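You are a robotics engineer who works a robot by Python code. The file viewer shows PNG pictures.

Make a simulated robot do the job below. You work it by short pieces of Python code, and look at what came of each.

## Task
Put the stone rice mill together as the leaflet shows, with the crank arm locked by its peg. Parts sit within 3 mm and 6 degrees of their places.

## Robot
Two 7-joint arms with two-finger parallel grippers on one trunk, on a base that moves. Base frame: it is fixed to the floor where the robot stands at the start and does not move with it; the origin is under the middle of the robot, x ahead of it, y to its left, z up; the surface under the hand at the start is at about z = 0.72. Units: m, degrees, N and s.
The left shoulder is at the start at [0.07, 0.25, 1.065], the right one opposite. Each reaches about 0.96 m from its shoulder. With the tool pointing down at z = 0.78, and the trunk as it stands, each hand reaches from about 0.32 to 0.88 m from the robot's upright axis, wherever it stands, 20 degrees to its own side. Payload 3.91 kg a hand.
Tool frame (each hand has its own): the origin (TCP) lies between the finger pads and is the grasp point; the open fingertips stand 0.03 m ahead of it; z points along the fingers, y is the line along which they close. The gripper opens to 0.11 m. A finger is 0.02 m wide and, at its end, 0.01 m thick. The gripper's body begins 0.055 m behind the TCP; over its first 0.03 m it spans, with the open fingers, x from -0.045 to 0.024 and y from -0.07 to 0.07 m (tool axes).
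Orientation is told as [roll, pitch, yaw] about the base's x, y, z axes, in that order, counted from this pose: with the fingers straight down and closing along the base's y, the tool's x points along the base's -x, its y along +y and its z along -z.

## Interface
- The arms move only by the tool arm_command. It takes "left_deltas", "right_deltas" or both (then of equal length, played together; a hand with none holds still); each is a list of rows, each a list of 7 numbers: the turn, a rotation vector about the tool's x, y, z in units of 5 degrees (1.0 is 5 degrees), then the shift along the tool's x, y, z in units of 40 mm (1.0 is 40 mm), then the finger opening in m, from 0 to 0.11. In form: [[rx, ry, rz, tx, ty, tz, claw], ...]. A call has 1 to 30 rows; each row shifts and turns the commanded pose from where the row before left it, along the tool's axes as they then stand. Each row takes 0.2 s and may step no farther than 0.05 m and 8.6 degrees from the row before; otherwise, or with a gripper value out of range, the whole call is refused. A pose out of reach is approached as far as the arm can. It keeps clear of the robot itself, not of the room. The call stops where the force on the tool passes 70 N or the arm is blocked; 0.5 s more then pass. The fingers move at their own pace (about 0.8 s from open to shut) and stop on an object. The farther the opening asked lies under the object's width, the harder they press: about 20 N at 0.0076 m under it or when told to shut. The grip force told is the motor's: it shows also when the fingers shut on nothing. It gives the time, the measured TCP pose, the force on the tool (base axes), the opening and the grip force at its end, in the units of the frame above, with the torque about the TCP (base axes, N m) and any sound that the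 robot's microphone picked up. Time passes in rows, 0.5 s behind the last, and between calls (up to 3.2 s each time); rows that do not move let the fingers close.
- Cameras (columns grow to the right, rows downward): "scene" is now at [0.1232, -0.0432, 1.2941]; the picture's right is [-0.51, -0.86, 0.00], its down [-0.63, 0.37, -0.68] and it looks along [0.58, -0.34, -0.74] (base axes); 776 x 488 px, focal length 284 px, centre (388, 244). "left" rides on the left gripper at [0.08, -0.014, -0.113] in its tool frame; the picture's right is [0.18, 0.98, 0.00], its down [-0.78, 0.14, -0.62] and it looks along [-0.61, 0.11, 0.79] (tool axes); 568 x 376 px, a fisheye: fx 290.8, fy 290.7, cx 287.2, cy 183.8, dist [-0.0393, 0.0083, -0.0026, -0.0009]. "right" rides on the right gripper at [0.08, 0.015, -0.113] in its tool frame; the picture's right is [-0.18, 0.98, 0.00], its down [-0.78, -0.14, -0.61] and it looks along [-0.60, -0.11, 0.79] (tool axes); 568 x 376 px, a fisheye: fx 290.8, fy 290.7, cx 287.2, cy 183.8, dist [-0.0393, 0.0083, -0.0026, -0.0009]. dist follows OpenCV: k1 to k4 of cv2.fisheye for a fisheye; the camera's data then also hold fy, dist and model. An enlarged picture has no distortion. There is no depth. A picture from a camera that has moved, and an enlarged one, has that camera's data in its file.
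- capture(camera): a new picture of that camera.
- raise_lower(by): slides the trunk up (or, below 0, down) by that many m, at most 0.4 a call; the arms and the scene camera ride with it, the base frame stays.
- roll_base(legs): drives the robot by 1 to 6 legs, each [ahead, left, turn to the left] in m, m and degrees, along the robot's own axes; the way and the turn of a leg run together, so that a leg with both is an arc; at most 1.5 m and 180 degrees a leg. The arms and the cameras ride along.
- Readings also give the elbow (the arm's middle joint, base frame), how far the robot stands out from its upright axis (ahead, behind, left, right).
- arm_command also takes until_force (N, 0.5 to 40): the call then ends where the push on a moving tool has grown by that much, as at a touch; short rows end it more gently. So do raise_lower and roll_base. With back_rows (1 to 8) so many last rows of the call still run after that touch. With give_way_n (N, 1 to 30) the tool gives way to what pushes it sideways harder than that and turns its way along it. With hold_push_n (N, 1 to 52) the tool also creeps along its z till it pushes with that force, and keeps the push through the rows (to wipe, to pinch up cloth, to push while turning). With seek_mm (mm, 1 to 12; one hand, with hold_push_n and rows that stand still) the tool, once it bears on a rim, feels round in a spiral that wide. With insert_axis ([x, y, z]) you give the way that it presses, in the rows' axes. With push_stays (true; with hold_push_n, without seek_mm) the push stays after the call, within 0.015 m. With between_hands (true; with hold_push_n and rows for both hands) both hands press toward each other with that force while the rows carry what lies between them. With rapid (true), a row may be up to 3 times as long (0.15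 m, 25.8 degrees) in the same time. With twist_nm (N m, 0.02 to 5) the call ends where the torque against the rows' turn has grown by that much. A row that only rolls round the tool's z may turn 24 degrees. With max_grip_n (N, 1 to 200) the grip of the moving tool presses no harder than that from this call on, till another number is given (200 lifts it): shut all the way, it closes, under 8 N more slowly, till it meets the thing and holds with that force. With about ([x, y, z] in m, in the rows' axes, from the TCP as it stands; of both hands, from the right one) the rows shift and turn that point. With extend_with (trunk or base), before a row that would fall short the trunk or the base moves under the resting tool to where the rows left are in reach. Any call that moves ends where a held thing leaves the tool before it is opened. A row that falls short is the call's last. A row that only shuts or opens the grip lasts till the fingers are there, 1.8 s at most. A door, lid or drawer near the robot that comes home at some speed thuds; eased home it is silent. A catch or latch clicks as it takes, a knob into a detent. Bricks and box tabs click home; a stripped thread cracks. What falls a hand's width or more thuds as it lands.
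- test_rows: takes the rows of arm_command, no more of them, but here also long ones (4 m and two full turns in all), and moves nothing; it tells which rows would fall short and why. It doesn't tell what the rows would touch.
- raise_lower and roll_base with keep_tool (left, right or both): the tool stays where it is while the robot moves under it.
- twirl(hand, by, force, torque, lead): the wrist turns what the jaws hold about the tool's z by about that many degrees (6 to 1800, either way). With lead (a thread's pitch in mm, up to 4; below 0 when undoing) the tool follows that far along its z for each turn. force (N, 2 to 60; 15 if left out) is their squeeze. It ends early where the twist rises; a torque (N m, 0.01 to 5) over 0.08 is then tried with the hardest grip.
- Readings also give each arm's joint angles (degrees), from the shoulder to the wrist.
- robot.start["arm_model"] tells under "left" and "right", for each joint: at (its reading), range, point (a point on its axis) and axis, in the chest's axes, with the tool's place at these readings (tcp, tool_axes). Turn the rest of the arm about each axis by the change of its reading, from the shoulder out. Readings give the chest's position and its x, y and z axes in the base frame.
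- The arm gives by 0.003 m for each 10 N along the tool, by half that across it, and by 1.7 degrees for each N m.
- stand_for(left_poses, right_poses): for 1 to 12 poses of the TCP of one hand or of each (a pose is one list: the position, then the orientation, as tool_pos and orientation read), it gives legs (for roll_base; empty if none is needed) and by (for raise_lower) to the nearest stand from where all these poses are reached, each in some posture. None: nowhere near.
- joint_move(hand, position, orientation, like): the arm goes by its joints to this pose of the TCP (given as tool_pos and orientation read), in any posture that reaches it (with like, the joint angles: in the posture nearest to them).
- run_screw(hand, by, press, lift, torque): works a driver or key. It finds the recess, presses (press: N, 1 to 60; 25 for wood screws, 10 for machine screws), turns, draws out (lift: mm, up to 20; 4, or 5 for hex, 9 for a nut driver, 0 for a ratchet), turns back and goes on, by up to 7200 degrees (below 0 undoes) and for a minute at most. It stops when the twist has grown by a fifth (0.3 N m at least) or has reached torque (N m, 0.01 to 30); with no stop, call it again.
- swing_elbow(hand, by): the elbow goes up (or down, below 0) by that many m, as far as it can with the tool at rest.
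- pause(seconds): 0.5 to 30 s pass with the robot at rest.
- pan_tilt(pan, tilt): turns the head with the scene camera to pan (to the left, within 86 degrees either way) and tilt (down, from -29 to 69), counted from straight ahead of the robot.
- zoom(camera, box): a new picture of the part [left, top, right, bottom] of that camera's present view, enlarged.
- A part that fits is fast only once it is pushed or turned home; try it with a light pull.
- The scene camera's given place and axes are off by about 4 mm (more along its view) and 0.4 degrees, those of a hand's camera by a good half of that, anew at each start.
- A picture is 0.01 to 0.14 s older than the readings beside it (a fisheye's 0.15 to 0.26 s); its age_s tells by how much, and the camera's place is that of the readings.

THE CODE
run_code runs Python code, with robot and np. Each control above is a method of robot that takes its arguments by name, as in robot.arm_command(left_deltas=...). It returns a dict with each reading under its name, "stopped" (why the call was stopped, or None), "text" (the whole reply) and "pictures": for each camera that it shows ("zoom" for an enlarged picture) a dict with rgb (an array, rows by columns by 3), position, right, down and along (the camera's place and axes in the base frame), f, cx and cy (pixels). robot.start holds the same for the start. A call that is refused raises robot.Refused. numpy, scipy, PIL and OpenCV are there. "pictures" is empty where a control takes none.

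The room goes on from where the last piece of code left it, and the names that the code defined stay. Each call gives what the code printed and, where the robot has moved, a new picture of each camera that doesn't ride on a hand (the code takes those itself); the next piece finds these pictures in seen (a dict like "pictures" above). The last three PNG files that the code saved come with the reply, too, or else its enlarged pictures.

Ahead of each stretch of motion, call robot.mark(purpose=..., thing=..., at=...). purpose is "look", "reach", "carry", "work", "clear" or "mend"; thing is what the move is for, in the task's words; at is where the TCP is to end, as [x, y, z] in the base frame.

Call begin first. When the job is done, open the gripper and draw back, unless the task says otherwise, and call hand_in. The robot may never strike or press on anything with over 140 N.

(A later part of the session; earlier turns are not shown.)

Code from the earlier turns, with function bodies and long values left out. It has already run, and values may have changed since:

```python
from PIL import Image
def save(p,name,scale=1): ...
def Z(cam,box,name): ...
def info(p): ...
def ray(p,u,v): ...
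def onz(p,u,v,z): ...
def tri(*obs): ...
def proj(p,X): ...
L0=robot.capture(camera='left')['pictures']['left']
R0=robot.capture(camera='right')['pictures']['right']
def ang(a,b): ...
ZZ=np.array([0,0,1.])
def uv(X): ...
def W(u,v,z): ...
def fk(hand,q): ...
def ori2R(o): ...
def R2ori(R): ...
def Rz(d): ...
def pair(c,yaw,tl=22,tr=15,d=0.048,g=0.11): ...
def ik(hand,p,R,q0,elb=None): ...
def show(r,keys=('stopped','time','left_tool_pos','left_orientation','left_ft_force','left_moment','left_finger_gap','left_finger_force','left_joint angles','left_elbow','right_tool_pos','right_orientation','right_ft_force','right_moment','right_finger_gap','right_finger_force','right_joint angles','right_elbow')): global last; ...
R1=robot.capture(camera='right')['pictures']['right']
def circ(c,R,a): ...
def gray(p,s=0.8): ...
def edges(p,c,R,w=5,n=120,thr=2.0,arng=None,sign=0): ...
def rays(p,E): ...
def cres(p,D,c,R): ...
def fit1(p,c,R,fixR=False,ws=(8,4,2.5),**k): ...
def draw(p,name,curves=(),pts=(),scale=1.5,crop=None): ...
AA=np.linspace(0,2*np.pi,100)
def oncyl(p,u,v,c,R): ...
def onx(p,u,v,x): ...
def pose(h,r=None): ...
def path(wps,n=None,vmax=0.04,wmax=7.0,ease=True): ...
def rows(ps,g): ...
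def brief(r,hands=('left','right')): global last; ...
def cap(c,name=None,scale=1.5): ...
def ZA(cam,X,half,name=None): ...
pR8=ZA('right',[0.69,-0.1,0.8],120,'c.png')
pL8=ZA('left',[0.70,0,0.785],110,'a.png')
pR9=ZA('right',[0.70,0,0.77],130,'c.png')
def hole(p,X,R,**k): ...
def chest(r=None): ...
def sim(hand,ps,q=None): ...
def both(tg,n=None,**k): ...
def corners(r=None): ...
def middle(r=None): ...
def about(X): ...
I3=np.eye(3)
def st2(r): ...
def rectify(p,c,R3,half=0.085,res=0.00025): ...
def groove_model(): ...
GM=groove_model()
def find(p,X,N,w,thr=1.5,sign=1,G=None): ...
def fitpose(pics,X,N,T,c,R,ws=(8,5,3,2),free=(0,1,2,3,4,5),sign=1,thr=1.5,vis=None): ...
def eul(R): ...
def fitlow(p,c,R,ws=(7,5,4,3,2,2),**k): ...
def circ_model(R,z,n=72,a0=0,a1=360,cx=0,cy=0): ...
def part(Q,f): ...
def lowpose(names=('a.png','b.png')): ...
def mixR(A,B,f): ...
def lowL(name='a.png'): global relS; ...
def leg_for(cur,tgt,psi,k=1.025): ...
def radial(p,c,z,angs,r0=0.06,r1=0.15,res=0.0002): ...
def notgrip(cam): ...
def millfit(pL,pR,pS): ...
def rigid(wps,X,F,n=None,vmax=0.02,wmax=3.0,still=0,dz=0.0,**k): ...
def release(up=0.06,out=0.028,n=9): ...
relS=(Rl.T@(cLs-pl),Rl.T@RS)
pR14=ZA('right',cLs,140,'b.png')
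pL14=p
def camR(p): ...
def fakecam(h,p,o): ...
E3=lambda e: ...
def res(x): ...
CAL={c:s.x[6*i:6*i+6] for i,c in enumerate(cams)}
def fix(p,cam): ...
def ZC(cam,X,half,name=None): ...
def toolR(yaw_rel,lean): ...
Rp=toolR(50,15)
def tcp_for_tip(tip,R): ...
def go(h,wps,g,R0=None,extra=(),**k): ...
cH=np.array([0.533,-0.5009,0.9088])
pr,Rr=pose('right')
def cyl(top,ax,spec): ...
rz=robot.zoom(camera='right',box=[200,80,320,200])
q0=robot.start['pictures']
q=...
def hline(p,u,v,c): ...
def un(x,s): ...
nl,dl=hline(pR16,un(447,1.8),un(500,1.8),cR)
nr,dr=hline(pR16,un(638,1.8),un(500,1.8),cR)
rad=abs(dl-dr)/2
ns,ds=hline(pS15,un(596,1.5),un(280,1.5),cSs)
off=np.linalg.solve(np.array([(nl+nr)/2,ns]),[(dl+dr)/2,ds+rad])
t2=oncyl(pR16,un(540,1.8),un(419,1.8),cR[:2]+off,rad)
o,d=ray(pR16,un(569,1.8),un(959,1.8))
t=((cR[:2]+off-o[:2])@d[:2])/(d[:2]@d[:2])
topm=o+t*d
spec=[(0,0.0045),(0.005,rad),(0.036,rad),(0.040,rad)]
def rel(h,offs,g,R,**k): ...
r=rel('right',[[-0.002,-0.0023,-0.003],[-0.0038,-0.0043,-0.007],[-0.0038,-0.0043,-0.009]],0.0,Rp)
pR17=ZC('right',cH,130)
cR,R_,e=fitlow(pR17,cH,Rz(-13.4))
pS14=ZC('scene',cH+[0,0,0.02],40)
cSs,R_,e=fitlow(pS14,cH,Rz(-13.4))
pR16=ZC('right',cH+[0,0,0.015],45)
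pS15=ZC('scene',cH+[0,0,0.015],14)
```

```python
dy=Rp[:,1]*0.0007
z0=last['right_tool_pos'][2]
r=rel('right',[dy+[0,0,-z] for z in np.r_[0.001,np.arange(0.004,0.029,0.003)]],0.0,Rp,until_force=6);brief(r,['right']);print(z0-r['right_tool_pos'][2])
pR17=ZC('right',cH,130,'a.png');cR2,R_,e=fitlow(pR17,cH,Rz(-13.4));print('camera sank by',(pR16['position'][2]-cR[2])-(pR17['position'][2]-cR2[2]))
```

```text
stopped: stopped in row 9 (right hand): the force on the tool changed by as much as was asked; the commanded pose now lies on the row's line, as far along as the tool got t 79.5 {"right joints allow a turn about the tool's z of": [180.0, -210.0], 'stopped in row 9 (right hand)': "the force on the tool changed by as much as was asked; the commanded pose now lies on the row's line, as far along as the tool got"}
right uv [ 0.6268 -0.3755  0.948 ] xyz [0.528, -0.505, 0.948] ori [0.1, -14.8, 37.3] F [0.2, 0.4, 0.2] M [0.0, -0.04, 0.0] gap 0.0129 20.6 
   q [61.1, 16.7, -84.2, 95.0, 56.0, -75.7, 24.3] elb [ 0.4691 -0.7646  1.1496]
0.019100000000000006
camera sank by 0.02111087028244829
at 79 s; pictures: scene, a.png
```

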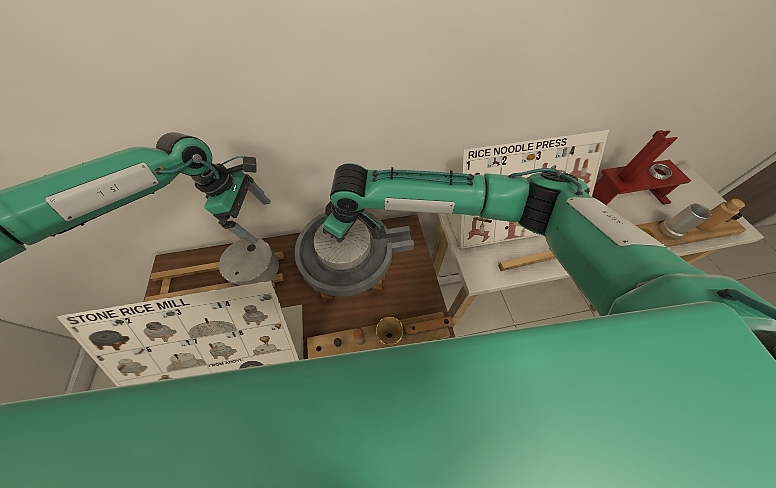

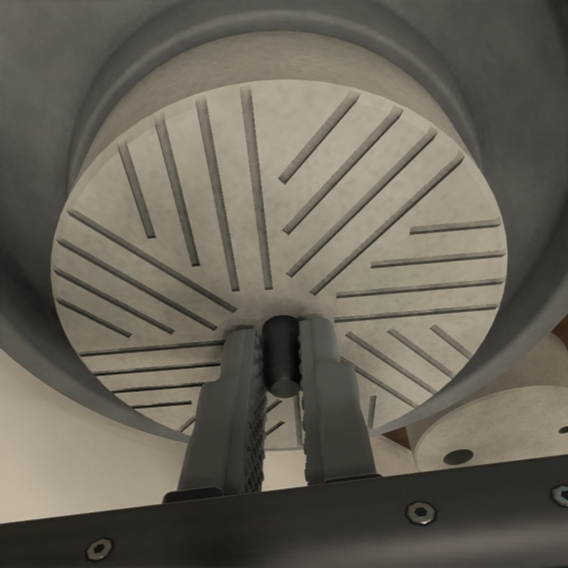

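```python
YAW0=-29
HP=pair(np.array([0.533,-0.501,0.972]),YAW0,tl=18,tr=11,d=0.060)
pr=pose('right')[0]
b=[(pr,Rp),(pr,Rp)]+path([(pr,Rp),(pr+[0,0,0.035],Rp),HP['right']],vmax=0.025,wmax=5)
g=np.interp(np.arange(len(b)-1),[0,1,3,7],[0.022,0.028,0.04,0.11])
pl,Rl=pose('left');a=[(pl,Rl)]*3+path([(pl,Rl),HP['left']],n=len(b)-4)
d=dict(left_deltas=rows(a,0.11),right_deltas=rows(b,g));print(len(a),len(b),robot.test_rows(**d)['text'])
robot.mark(purpose='clear',thing='pivot pin',at=HP['right'][0].tolist())
r=robot.arm_command(**d);st2(r)
pR18=ZC('right',cH+[0,0,0.01],120,'a.png');cR,R_,e=fitlow(pR18,cH,Rz(-13.4));print(cR,e)
pL15=ZC('left',cH,120,'b.png');cL_,R_,e=fitlow(pL15,cH,Rz(-13.4));print(cL_,e)
```

```text
12 12 every row is in reach
stopped: None t 82.2 {"left joints allow a turn about the tool's z of": [120.0, -220.0], "right joints allow a turn about the tool's z of": [200.0, -170.0]}
left uv [ 0.6561 -0.2963  0.9976] xyz [0.5742, -0.4343, 0.9976] ori [0.2, 18.1, 60.9] F [0.5, 0.1, -0.4] M [0.0, -0.04, -0.02] gap 0.11 0.0 
   q [73.3, 40.3, -89.9, 98.5, -91.1, 68.6, -47.1] elb [0.484  0.0791 1.2412]
right uv [ 0.6107 -0.4448  1.0022] xyz [0.497, -0.569, 1.0022] ori [0.2, -11.0, 61.2] F [0.4, 0.3, 0.5] M [0.04, -0.01, 0.01] gap 0.1099 0.1 
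   q [66.4, 26.1, -82.6, 102.9, 69.2, -80.4, -2.3] elb [ 0.4634 -0.8234  1.1869]
middle [ 0.5347 -0.503   0.9734] [ 0.6328 -0.3721  0.9734] sumF [0.9 0.4 0.1] sep 0.12091925738004936
[ 0.531  -0.5025  0.9107] (590, 0.01)
[ 0.5301 -0.504   0.9087] (634, 0.25)
at 82 s; pictures: scene, a.png, b.png
```

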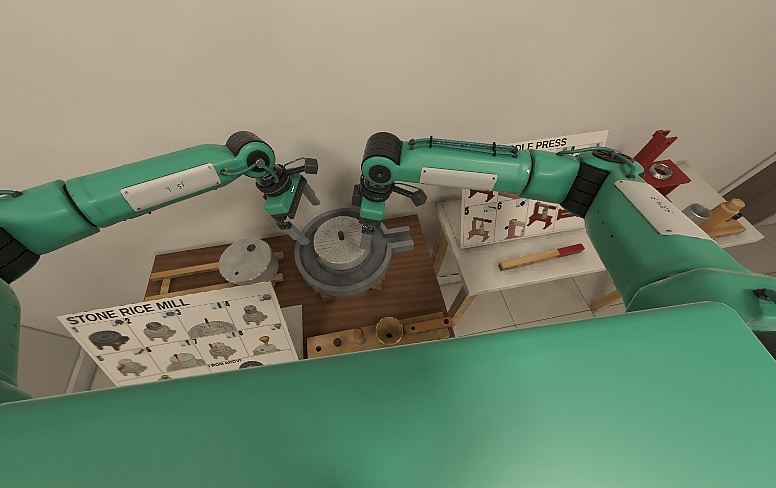

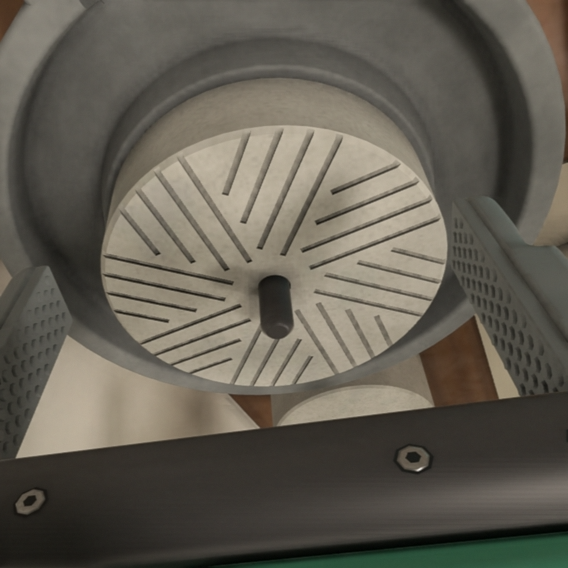

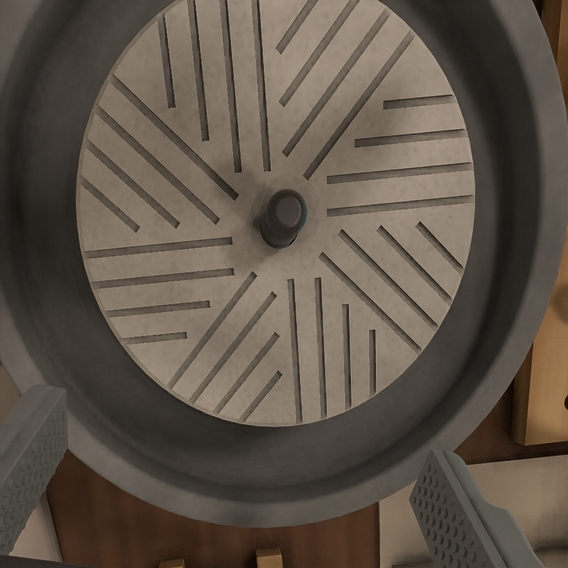

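```python
def shifted(p,d):
    q=dict(p);q['position']=np.array(p['position'])+d;return q
X,e=tri((shifted(pR18,cH-cR),278,330),(shifted(pL15,cH-cL_),288,210));print('pin top rel. stone centre',X-cH,e);pinOff=X-cH
mm=millfit(pL15,None,None);print(cL_-mm['L'])
pS16=ZC('scene',cH,40);print(fitlow(pS16,cH,Rz(-13.4))[0])
cU=np.array([0.6465,-0.2235,0.8126])
lg=leg_for(np.array([0.533,-0.501,0]),cU,0.0,k=1.035);print(lg)
robot.mark(purpose='reach',thing='upper stone',at=pair(cU-[0,0,0.032],YAW0,tl=18,tr=11,d=0.056)['right'][0].tolist())
r=robot.roll_base(legs=[lg]);st2(r);print(r['robot x, y, heading'])
if r['stopped'] is None and np.linalg.norm(middle()[:2]-cU[:2])<0.03:
    r=robot.raise_lower(by=-0.10);st2(r)
    pL16=ZC('left',cU,140,'a.png');pR19=ZC('right',cU-[0,0,0.02],130,'b.png')
```

```text
pin top rel. stone centre [-0.0003 -0.0003  0.0262] [0.0, 0.0]
L rim [ 0.5299 -0.5042  0.871 ] 0.1336 52 8e-05
[0.0002 0.0002 0.0377]
[ 0.5334 -0.5     0.9089]
base to [ 0.1274 -0.0985  0.    ] FR leg dist 0.5364710295331406 FL 0.3809191296316148
[0.03201348352336756, 0.2879010480400939, 0.0]
stopped: None t 84.3 {}
left uv [ 0.7034 -0.0172  0.9993] xyz [0.6821, -0.1726, 0.9993] ori [0.1, 18.0, 60.9] F [0.4, 0.1, 0.2] M [0.02, 0.01, -0.02] gap 0.11 0.0 
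   q [73.3, 40.2, -89.9, 98.5, -91.1, 68.6, -47.1] elb [0.5303 0.3579 1.2418]
right uv [ 0.6587 -0.1659  1.0016] xyz [0.6056, -0.3077, 1.0016] ori [0.3, -11.1, 61.2] F [-0.1, -0.1, 0.3] M [0.06, 0.01, 0.0] gap 0.1099 0.0 
   q [66.3, 26.2, -82.6, 103.0, 69.1, -80.4, -2.2] elb [ 0.5124 -0.5478  1.1862]
middle [ 0.6429 -0.2415  0.974 ] [ 0.6805 -0.093   0.974 ] sumF [0.3 0.  0.5] sep 0.12089024082164782
[0.0991, -0.1366, -16.0]
stopped: None t 86.1 {}
left uv [ 0.7033 -0.0129  0.8987] xyz [0.683, -0.1684, 0.8987] ori [0.1, 18.0, 61.0] F [0.1, 0.1, -0.6] M [0.02, 0.05, 0.02] gap 0.11 0.0 
   q [73.4, 40.3, -89.8, 98.6, -91.0, 68.7, -47.0] elb [0.5317 0.3569 1.1421]
right uv [ 0.6589 -0.1638  0.9023] xyz [0.6062, -0.3057, 0.9023] ori [0.3, -11.0, 61.1] F [-1.1, -0.2, 1.3] M [0.0, 0.0, 0.07] gap 0.1099 0.0 
   q [66.5, 26.2, -82.7, 103.0, 69.3, -80.3, -2.1] elb [ 0.5122 -0.5458  1.0894]
middle [ 0.6437 -0.2384  0.874 ] [ 0.6805 -0.0899  0.874 ] sumF [-1.  -0.1  0.7] sep 0.12300881420079866
at 86 s; pictures: scene, a.png, b.png
```

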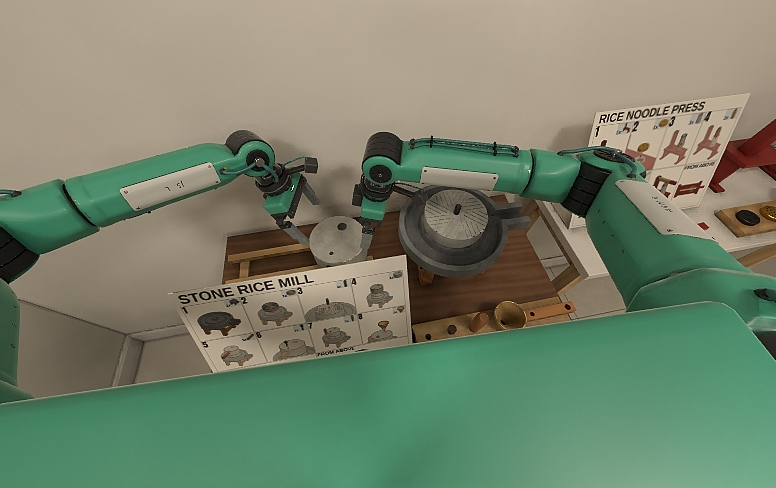

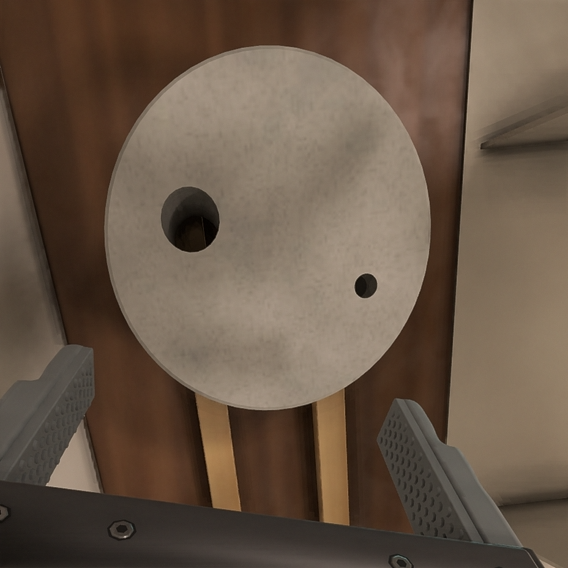

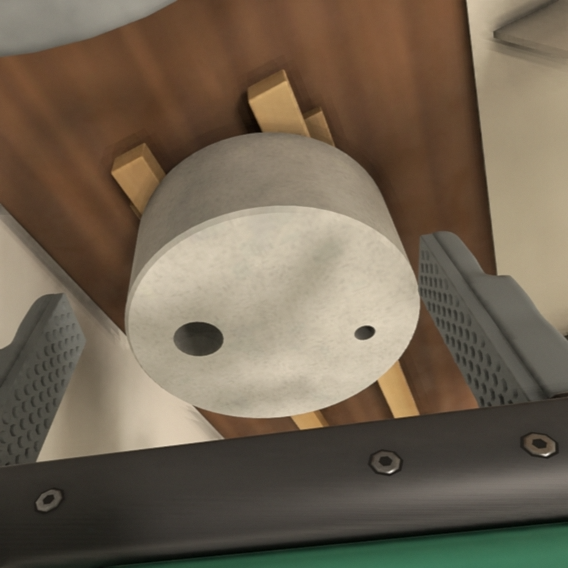

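```python
MN={'left':np.array([0.080,-0.0145,-0.113]),'right':np.array([0.080,0.0145,-0.113])}
def ctool(p,h):
    """tool place that belongs to this (fixed) picture, free of the separate reading noise"""
    R=pose(h)[1];raw=np.array(p['position'])-camR(p)@CAL[h][:3]*1e-3
    return raw-R@MN[h]
for n,p in (('L',pL16),('R',pR19)):
    a=fit1(p,cU,0.074,ws=(16,8,4,3));print(n,a[0],a[1],a[3])
    f=hole(p,onz(p,*((190,219) if n=='L' else (198,339)),cU[2]),0.013);g=hole(p,onz(p,*((366,286) if n=='L' else (365,333)),cU[2]),0.005)
    print('  feed',f[0],f[1],np.linalg.norm(f[0]-a[0]),'peg',g[0],g[1],np.linalg.norm(g[0]-a[0]),'yaw',ang(g[0],f[0]))
    if n=='L': Image.fromarray(rectify(p,a[0],Rz(ang(g[0],f[0])),half=0.085,res=0.000166667)).point(lambda x:min(255,x*1.4)).save('a.png')
```

```text
L [ 0.6452 -0.2271  0.8126] 0.07439095785661938 2.0150142210642596e-05
  feed [ 0.6751 -0.2504  0.8126] 0.012864145692331066 0.03794107333252954 peg [ 0.6068 -0.198   0.8126] 0.005345560616088197 0.04819482775041781 yaw -37.48745171842624
R [ 0.645  -0.2261  0.8126] 0.07516469551147595 0.0001711334228931688
  feed [ 0.6764 -0.2481  0.8126] 0.01287733840425662 0.03829721197119529 peg [ 0.6075 -0.195   0.8126] 0.005237248694290503 0.048657641185547065 yaw -37.618150590935414
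at 86 s; pictures: a.png
```

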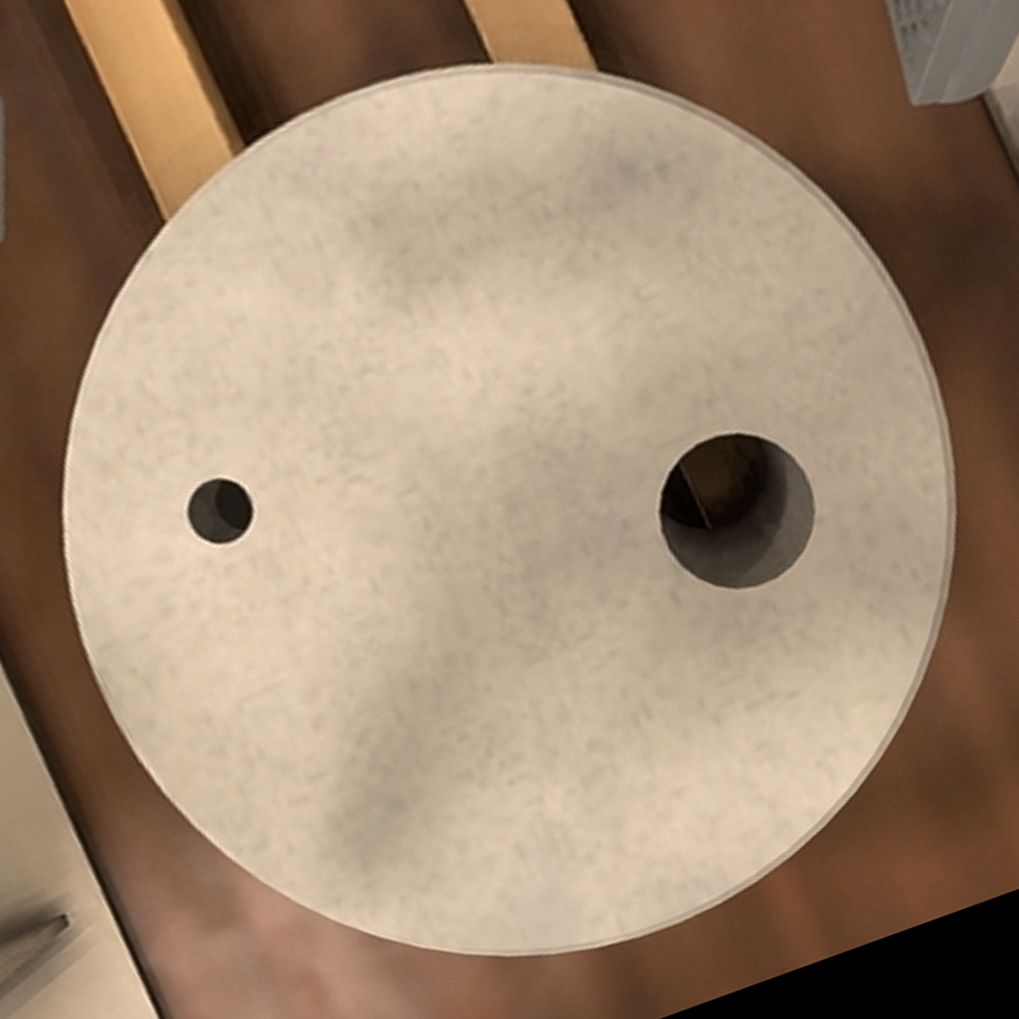

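```python
def up_model(p,c,R):
    o=R.T@(np.array(p['position'])-c)
    a=np.linspace(0,2*np.pi,140,endpoint=False);N=np.stack([np.cos(a),np.sin(a),0*a],1)
    v=o-N*0.074;v/=np.linalg.norm(v,axis=1)[:,None];ch=np.sum(v*(N+ZZ),1)>0;side=np.sum(v*N,1)>0
    X=np.where((ch&~side)[:,None],N*0.075-[0,0,0.0015],N*0.0735);X=np.where(side[:,None],N*0.075-[0,0,0.0015],X)
    m=[(X,N,np.cross(N,ZZ)),circ_model(0.013,0,48,cx=0.038),circ_model(0.0053,0,28,cx=-0.048)]
    return [np.concatenate(x) for x in zip(*m)]+[np.r_[np.zeros(140),np.ones(76)]]
def fitup(p,c,R,ws=(10,6,4,3,2),**k):
    X,N,T,sg=up_model(p,np.array(c),R);return fitpose([p],X,N,T,c,R,ws=ws,sign=sg,**k)
mv={};GP={}
for h,p in (('left',pL16),('right',pR19)):
    c,R,e=fitup(p,[0.645,-0.2265,0.8126],Rz(-37.5),free=(0,1,2,5));print(h,c,eul(R),e,'full',eul(fitup(p,c,R)[1]),ctool(p,h)-pose(h)[0])
    GP[h]=pair(c-[0,0,0.031],YAW0,tl=18,tr=11,d=0.056)[h];mv[h]=GP[h][0]-ctool(p,h);print(' move',mv[h])
    if h=='left': cUs,RUs=c,R
RC={h:GP[h][1].copy() for h in GP};n=8
d={h+'_deltas':rows(path([(np.zeros(3),RC[h]),(mv[h]*[0.95,0.95,0.45],RC[h]),(mv[h],RC[h])],n=n),0.11) for h in GP}
print(robot.test_rows(**d)['text'])
for h in GP: print(sim(h,path([pose(h),GP[h]]))[-1])
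```

```text
left [ 0.6449 -0.2272  0.8123] [  0.     0.   -37.47] (216, 0.04) full [  0.17   0.22 -37.51] [-0.0007 -0.0028  0.0018]
 move [-0.0011  0.0094 -0.0938]
right [ 0.6449 -0.2262  0.8142] [  0.     0.   -37.63] (215, 0.22) full [  0.02  -0.01 -37.63] [-0.0008 -0.0005 -0.0005]
 move [ 0.0049  0.0174 -0.091 ]
every row is in reach
(array([ 66.2359,  38.0291, -92.93  ,  91.7536, -95.4425,  61.5322,
       -51.3334]), array([0.5264, 0.3474, 1.0989]), np.float64(0.11714826020613162))
(array([ 60.1188,  22.6006, -86.9076,  94.7126,  62.6167, -72.8015,
        -4.413 ]), array([ 0.5044, -0.5189,  1.0468]), np.float64(0.12247861181385004))
at 86 s; pictures: scene
```

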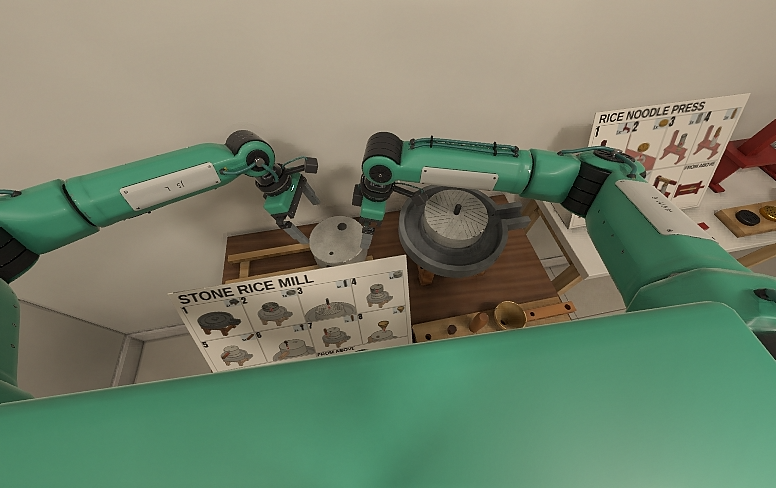

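```python
robot.mark(purpose='reach',thing='upper stone (both hands)',at=GP['right'][0].tolist())
r=robot.arm_command(**d);st2(r)
def upL(name='a.png',half=185):
    global relS
    pl,Rl=pose('left');c0=pl+Rl@relS[0];R0=Rl@relS[1]
    p=ZC('left',c0,half,name);pl=ctool(p,'left');c0=pl+Rl@relS[0];c,R,e=fitup(p,c0,R0,ws=(14,10,6,4,3,2))
    relS=(Rl.T@(c-pl),Rl.T@R);k=pl+Rl@[0.01,0,0.03]
    print('stone',c,uv(c),eul(R),e,'left contact below top %.4f'%(R[:,2]@(c-k)),'rel',relS[0])
    return p,c,R
if r['stopped'] is None and max(np.linalg.norm(r[h+'_ft_force']) for h in GP)<5:
    r=rigid([([0,0,0.0001],I3)],middle(),52,n=1,still=9);st2(r)
    pl0,Rl0=pose('left');relS=(Rl0.T@(cUs-pl0),Rl0.T@RUs)
    p,cS,RS=upL();ZC('right',cS-[0,0,0.03],130,'b.png')
```

```text
stopped: None t 88.1 {"left joints allow a turn about the tool's z of": [120.0, -220.0], "right joints allow a turn about the tool's z of": [220.0, -170.0]}
left uv [ 0.7001 -0.0052  0.8047] xyz [0.6815, -0.1602, 0.8047] ori [0.2, 18.0, 61.0] F [0.9, -0.2, -0.1] M [-0.02, -0.01, 0.01] gap 0.11 0.1 
   q [65.6, 38.5, -92.2, 92.1, -95.7, 61.7, -51.7] elb [0.5196 0.3498 1.0971]
right uv [ 0.6594 -0.1448  0.8113] xyz [0.6109, -0.2873, 0.8113] ori [0.3, -11.0, 61.1] F [0.0, 0.1, 0.4] M [0.0, -0.03, -0.02] gap 0.1099 0.0 
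   q [59.9, 22.4, -86.3, 95.1, 62.5, -73.6, -4.4] elb [ 0.5022 -0.5188  1.0454]
middle [ 0.6453 -0.2251  0.7815] [ 0.6791 -0.0765  0.7815] sumF [ 0.9 -0.1  0.3] sep 0.11116189786841912
stopped: None t 90.2 {'left_mean force': [16.55, 32.42, -0.27], 'right_mean force': [-25.76, -36.22, 10.2], "left joints allow a turn about the tool's z of": [120.0, -220.0], "right joints allow a turn about the tool's z of": [210.0, -170.0]}
left uv [ 0.6975 -0.0135  0.8054] xyz [0.6772, -0.1677, 0.8054] ori [0.2, 14.8, 61.1] F [21.9, 44.3, 0.1] M [1.09, -0.7, -0.42] gap 0.1101 0.6 
   q [66.6, 36.8, -93.3, 92.4, -98.8, 63.7, -47.9] elb [0.5318 0.3353 1.0978]
right uv [ 0.6629 -0.1377  0.8109] xyz [0.6159, -0.2811, 0.8109] ori [0.6, -7.1, 61.2] F [-34.6, -47.3, 12.6] M [-1.23, 0.78, 0.29] gap 0.11 0.3 
   q [60.9, 19.3, -86.9, 91.9, 63.2, -77.3, -4.3] elb [ 0.5135 -0.4981  1.0443]
middle [ 0.6455 -0.2259  0.7807] [ 0.6795 -0.0773  0.7807] sumF [-12.7  -3.   12.7] sep 0.09800453017111994
stone [ 0.6457 -0.2267  0.8123] [ 0.6799 -0.078   0.8123] [  0.17   0.28 -37.44] (182, 0.2) left contact below top 0.0319 rel [ 0.0659 -0.0006  0.0119]
at 90 s; pictures: scene, a.png, b.png
```

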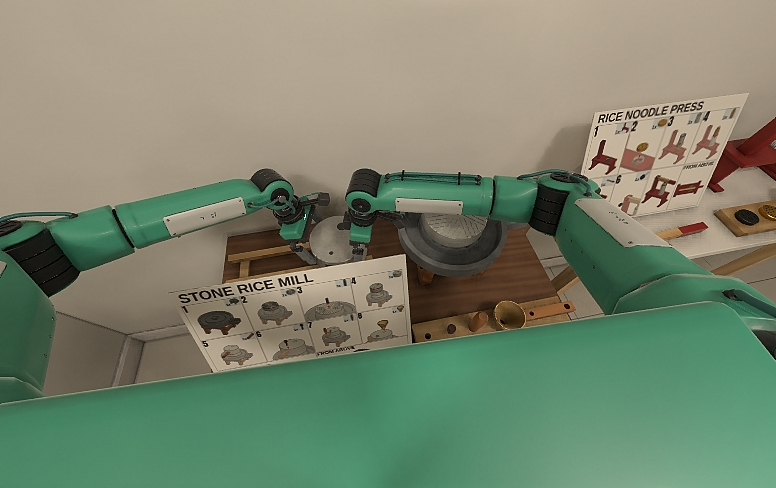

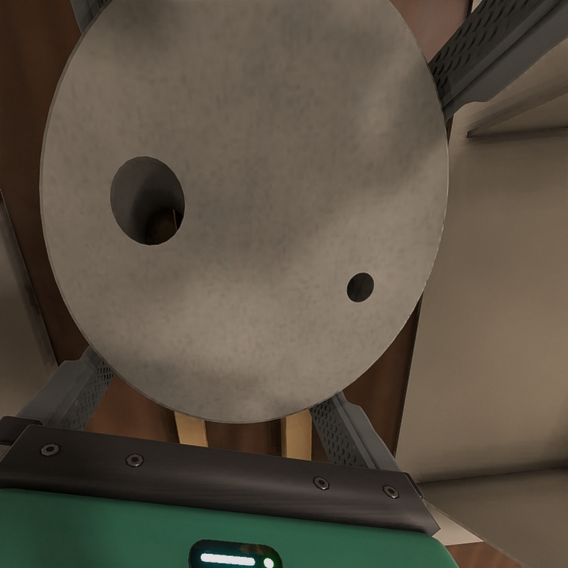

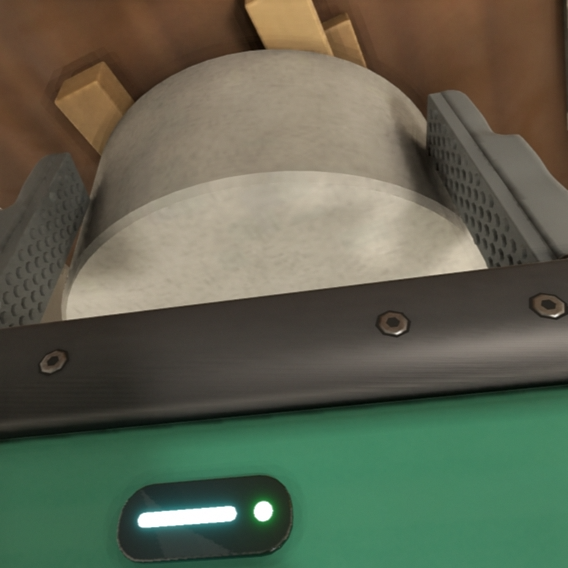

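```python
robot.mark(purpose='carry',thing='upper stone',at=[0.525,-0.567,0.975])
r=rigid([([0,0,0.021],Rz(0.8)),([0,0,0.029],Rz(24.3))],middle(),52,vmax=0.006,wmax=1.7,dz=-0.003);st2(r)
p,cS,RS=upL();ZC('right',cS-[0,0,0.03],130,'b.png')
```

```text
stopped: None t 94.7 {"left joints allow a turn about the tool's z of": [160.0, -230.0], "right joints allow a turn about the tool's z of": [240.0, -140.0]}
left uv [ 0.6696 -0.0086  0.818 ] xyz [0.6511, -0.1567, 0.818] ori [0.5, 13.4, 85.7] F [7.1, 49.9, -17.6] M [1.75, -0.15, -0.21] gap 0.1103 0.5 
   q [65.3, 40.8, -92.5, 103.2, -109.6, 63.5, -13.9] elb [0.5155 0.3612 1.0994]
right uv [ 0.6884 -0.1372  0.8345] xyz [0.6409, -0.2863, 0.8345] ori [0.8, -7.1, 85.6] F [-6.4, -50.8, -7.2] M [-1.57, 0.17, 0.54] gap 0.1102 0.2 
   q [65.1, 17.8, -86.9, 87.7, 70.6, -78.8, -32.0] elb [ 0.5273 -0.489   1.0704]
middle [ 0.6456 -0.223   0.7986] [ 0.6789 -0.0744  0.7986] sumF [  0.7  -0.9 -24.8] sep 0.10078762633669083
stone [ 0.6465 -0.2189  0.829 ] [ 0.6789 -0.0703  0.829 ] [ -6.98  -0.41 -13.  ] (182, 0.22) left contact below top 0.0316 rel [ 0.0622 -0.0004  0.0041]
at 95 s; pictures: scene, a.png, b.png
```

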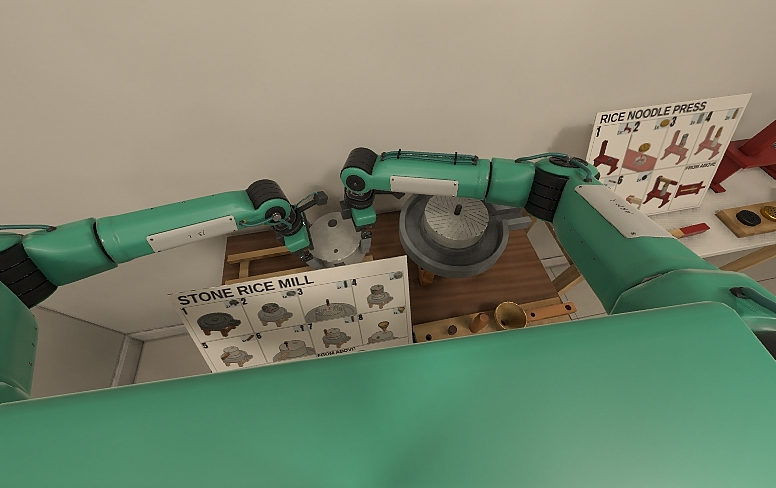

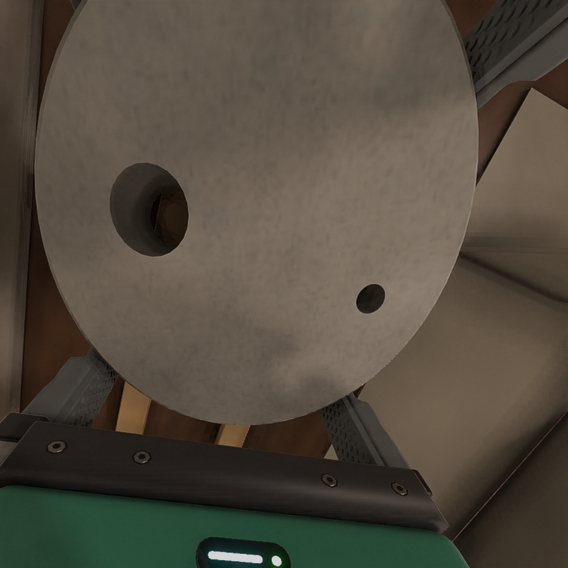

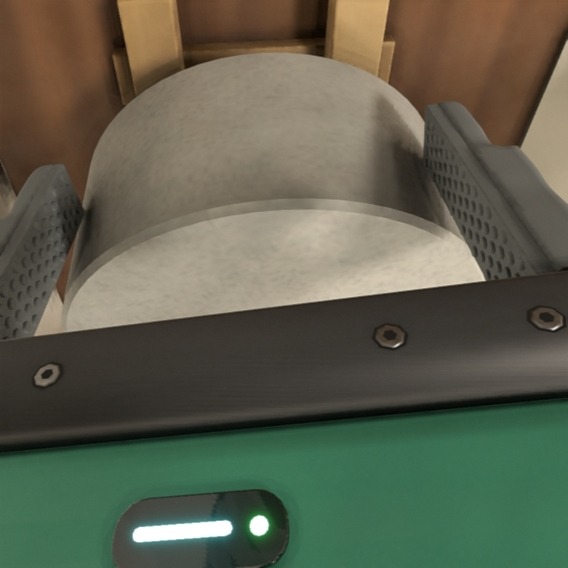

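```python
r=rigid([([0,0,0.004],I3)],middle(),52,n=4,dz=0.004,still=1);st2(r)
p,cS,RS=upL()
```

```text
stopped: None t 95.9 {"left joints allow a turn about the tool's z of": [160.0, -230.0], "right joints allow a turn about the tool's z of": [240.0, -140.0]}
left uv [ 0.6704 -0.0085  0.8282] xyz [0.6519, -0.1568, 0.8282] ori [0.5, 13.5, 85.7] F [6.8, 52.8, -16.5] M [1.72, -0.16, -0.16] gap 0.1103 0.5 
   q [66.0, 41.2, -92.1, 104.1, -108.9, 64.3, -13.7] elb [0.5157 0.3629 1.1034]
right uv [ 0.6898 -0.1367  0.8327] xyz [0.6424, -0.2861, 0.8327] ori [0.8, -6.8, 85.4] F [-5.7, -52.0, -12.9] M [-1.63, 0.12, 0.54] gap 0.1102 0.4 
   q [65.0, 17.9, -87.0, 87.5, 70.4, -78.7, -32.1] elb [ 0.5267 -0.49    1.071 ]
middle [ 0.6467 -0.223   0.8027] [ 0.6801 -0.0742  0.8027] sumF [  1.1   0.8 -29.4] sep 0.09947576203364704
stone [ 0.6461 -0.2241  0.8348] [ 0.6797 -0.0754  0.8348] [  0.44   0.66 -13.09] (182, 0.19) left contact below top 0.0316 rel [ 0.0654 -0.0003  0.0112]
at 96 s; pictures: scene, a.png
```

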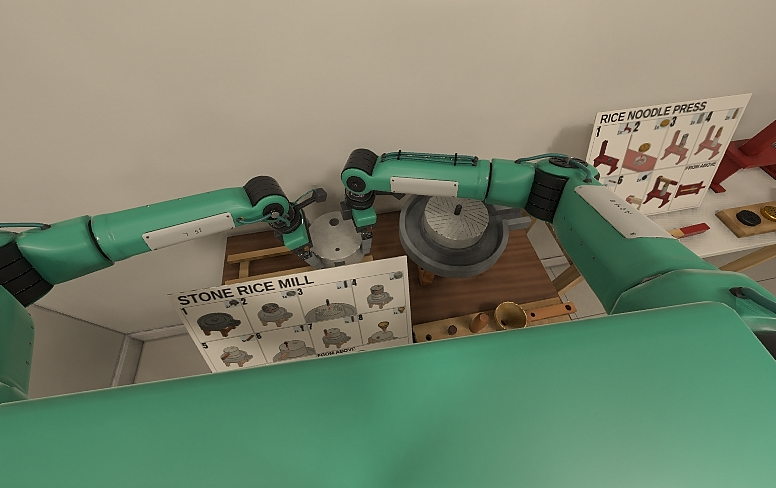

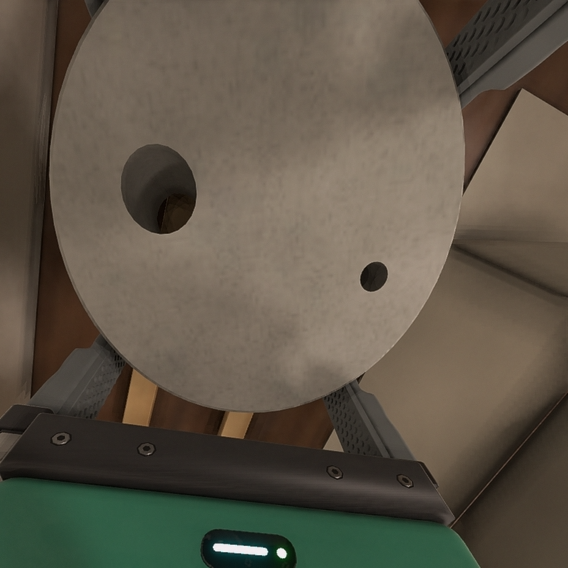

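```python
r=robot.raise_lower(by=0.188);st2(r)
p,cS,RS=upL()
```

```text
stopped: None t 98.8 {}
left uv [ 0.6712 -0.0087  1.0162] xyz [0.6526, -0.1572, 1.0162] ori [0.6, 13.6, 85.7] F [7.5, 52.3, -15.7] M [1.68, -0.17, -0.18] gap 0.1103 0.1 
   q [66.2, 41.3, -92.1, 104.5, -108.8, 64.3, -13.5] elb [0.5146 0.3653 1.2911]
right uv [ 0.6899 -0.1372  1.0205] xyz [0.6424, -0.2866, 1.0205] ori [0.8, -6.8, 85.4] F [-7.1, -51.5, -13.8] M [-1.66, 0.14, 0.63] gap 0.1102 0.2 
   q [65.2, 17.9, -87.3, 87.7, 70.5, -78.6, -31.9] elb [ 0.5263 -0.4897  1.2575]
middle [ 0.647  -0.2235  0.9906] [ 0.6805 -0.0746  0.9906] sumF [  0.4   0.8 -29.5] sep 0.09957637118009673
stone [ 0.6487 -0.2257  1.0209] [ 0.6826 -0.0764  1.0209] [  1.55   0.91 -13.01] (177, 0.19) left contact below top 0.0315 rel [ 0.0663 -0.0005  0.0127]
at 99 s; pictures: scene, a.png
```

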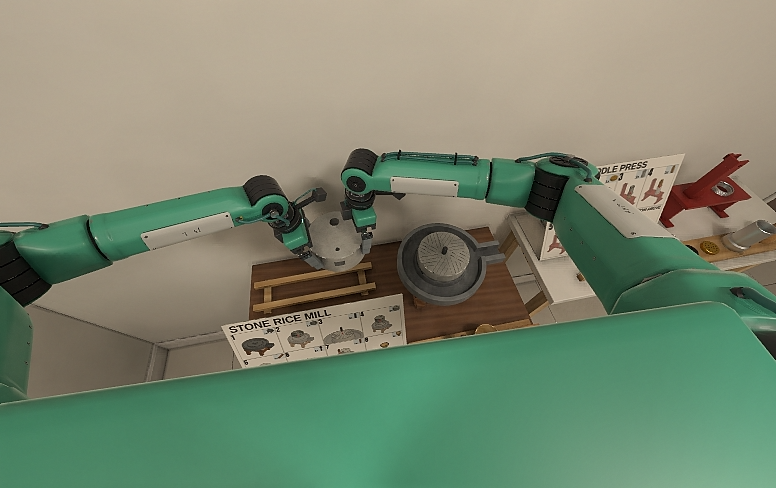

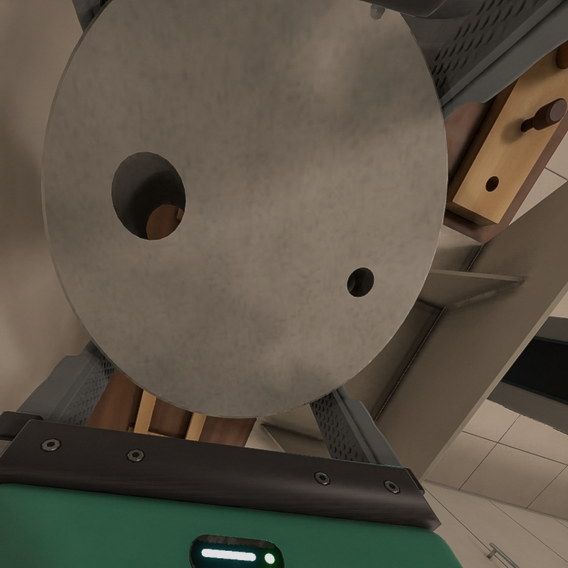

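```python
lg=leg_for(np.array([0.648,-0.2245,0]),cH,0.0,k=1.015);print(lg)
h0=last['robot x, y, heading'][2]
r=robot.roll_base(legs=[lg]);st2(r);print(r['robot x, y, heading'])
for h in RC: RC[h]=Rz(r['robot x, y, heading'][2]-h0)@RC[h]
p,cS,RS=upL();pL17=p
pR20=ZC('right',cH+[0,-0.03,0.02],140,'b.png');pS17=ZC('scene',cH+[0,0,0.05],45,'c.png')
```

```text
base to [ 0.076  -0.4064  0.    ] FR leg dist 0.3362830238224484 FL 0.6712696256627309
[-0.033851162448362684, -0.29299608736581906, 0.0]
stopped: None t 101.3 {}
left uv [ 0.6186 -0.2944  1.0167] xyz [0.538, -0.4241, 1.0167] ori [0.4, 13.6, 85.6] F [7.3, 51.1, -16.6] M [1.68, -0.12, -0.2] gap 0.1103 0.6 
   q [66.2, 41.4, -92.1, 104.5, -108.7, 64.3, -13.6] elb [0.4629 0.0826 1.2917]
right uv [ 0.6374 -0.4223  1.0194] xyz [0.528, -0.553, 1.0194] ori [0.8, -6.8, 85.3] F [-6.7, -52.4, -14.7] M [-1.63, 0.15, 0.54] gap 0.1102 0.7 
   q [65.2, 17.9, -87.3, 87.8, 70.5, -78.7, -31.8] elb [ 0.4757 -0.777   1.2582]
middle [ 0.5326 -0.4902  0.9903] [ 0.628  -0.36    0.9903] sumF [  0.6  -1.3 -31.3] sep 0.09903452947021057
[-0.014, -0.402, -16.2]
stone [ 0.5344 -0.4927  1.023 ] [ 0.6303 -0.362   1.023 ] [  1.81   0.86 -13.21] (178, 0.2) left contact below top 0.0316 rel [ 0.0663 -0.0002  0.0128]
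at 101 s; pictures: scene, a.png, b.png, c.png
```

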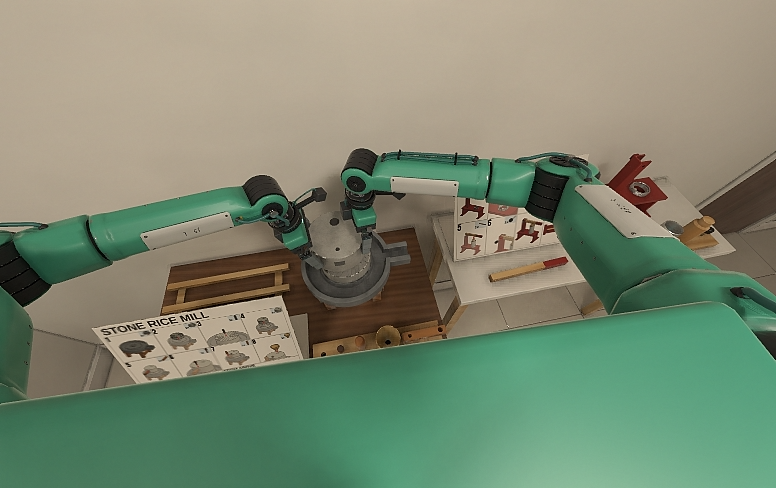

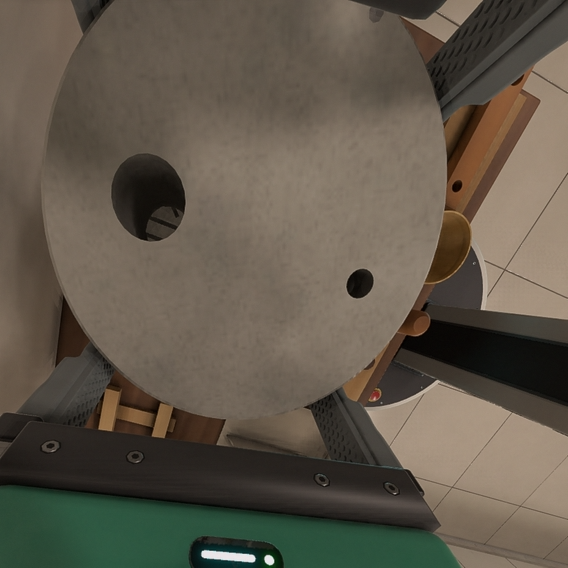

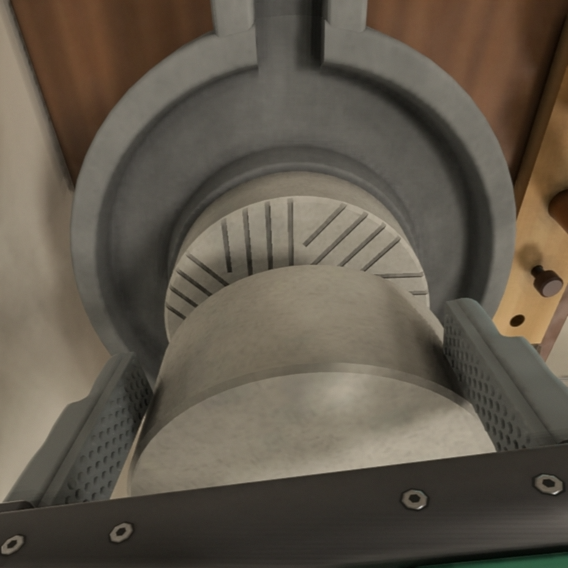

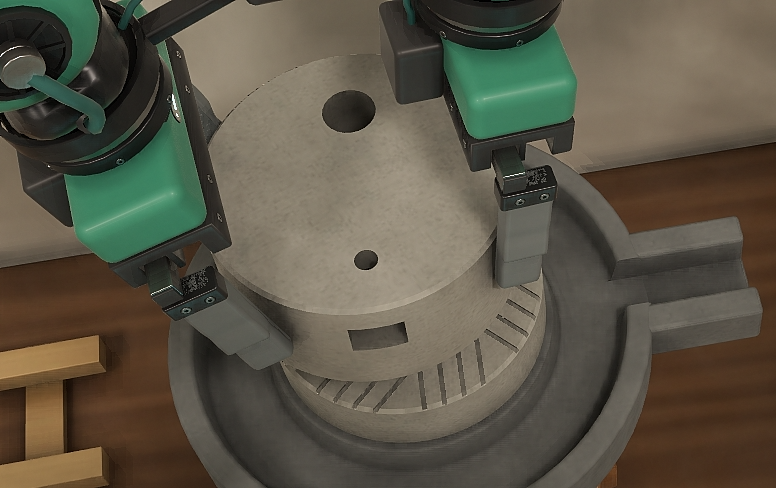

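```python
def hidden_by_upper(p,Xw,c,R,r=0.077):
    o=np.array(p['position']);ts=np.linspace(0,1,300)[None,:,None]
    P=(Xw[:,None]+(o-Xw)[:,None]*ts-c)@R
    return ((np.hypot(P[...,0],P[...,1])<r)&(P[...,2]<0.002)&(P[...,2]>-0.072)).any(1)
def low_in(p,cam,cu,Ru,c0):
    ng=notgrip('right') if cam=='right' else None
    def vis(p,Xw,E,i):
        m=~hidden_by_upper(p,Xw,cu,Ru);return m&ng(p,Xw,E,i) if ng else m
    return fitlow(p,c0,Rz(-13.45),free=(0,1,2),vis=vis,ws=(6,4,3,2,2))
def near_arcs(p,c,R,span=55):
    o=R.T@(np.array(p['position'])-c);a0=np.degrees(np.arctan2(o[1],o[0]))
    m=[circ_model(0.075,-0.0685,60,a0-span,a0+span),circ_model(0.0735,0,60,a0-span-10,a0+span+10),circ_model(0.075,-0.0015,60,a0-span-10,a0+span+10)]
    return [np.concatenate(x) for x in zip(*m)]
cS_s,RS_s,e=fitup(pS17,onz(pS17,357,187,1.022)*0+cS+[-0.001,0.001,0],RS,ws=(12,8,5,3,2));print('S upper',cS_s,eul(RS_s),e)
cS_s2,_,e=fitup(pS17,cS_s,RS,free=(0,1,2),ws=(4,3,2));print('S upper, L tilt',cS_s2,e)
cl_s,_,e=low_in(pS17,'scene',cS_s,RS,np.array([0.5334,-0.5,0.9089]));print('S lower',cl_s,e)
print('S bottom - lower',cS_s-0.07*RS_s[:,2]-cl_s,cS_s2-0.07*RS[:,2]-cl_s)
cl_r,_,e=low_in(pR20,'right',cS,RS,cH);print('R lower',cl_r,e)
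Xa,Na,Ta=near_arcs(pR20,cS,RS)
draw(pR20,'a.png',[cS+Xa[i*60:(i+1)*60]@RS.T for i in range(3)]+[circ(cl_r,0.0735,AA)],proj(pR20,cl_r+GM[0]@Rz(-13.45).T)[~hidden_by_upper(pR20,cl_r+GM[0]@Rz(-13.45).T,cS,RS)],scale=1.8)
draw(pS17,'b.png',[cS_s+circ([0,0,0],0.0735,AA)@RS_s.T,cS_s+circ([0,0,-0.0685],0.075,AA)@RS_s.T,circ(cl_s,0.0735,AA)],proj(pS17,cl_s+GM[0]@Rz(-13.45).T)[~hidden_by_upper(pS17,cl_s+GM[0]@Rz(-13.45).T,cS,RS)],scale=1.5)
```

```text
S upper [ 0.5342 -0.4921  1.0196] [  0.49   0.32 -13.25] (172, 0.34)
S upper, L tilt [ 0.5316 -0.4918  1.0234] (165, 0.26)
S lower [ 0.5322 -0.4997  0.9109] (76, 0.12)
S bottom - lower [0.0017 0.0083 0.0388] [-0.0011  0.0104  0.0425]
R lower [ 0.5332 -0.5006  0.9097] (107, 0.04)
at 101 s; pictures: a.png, b.png
```

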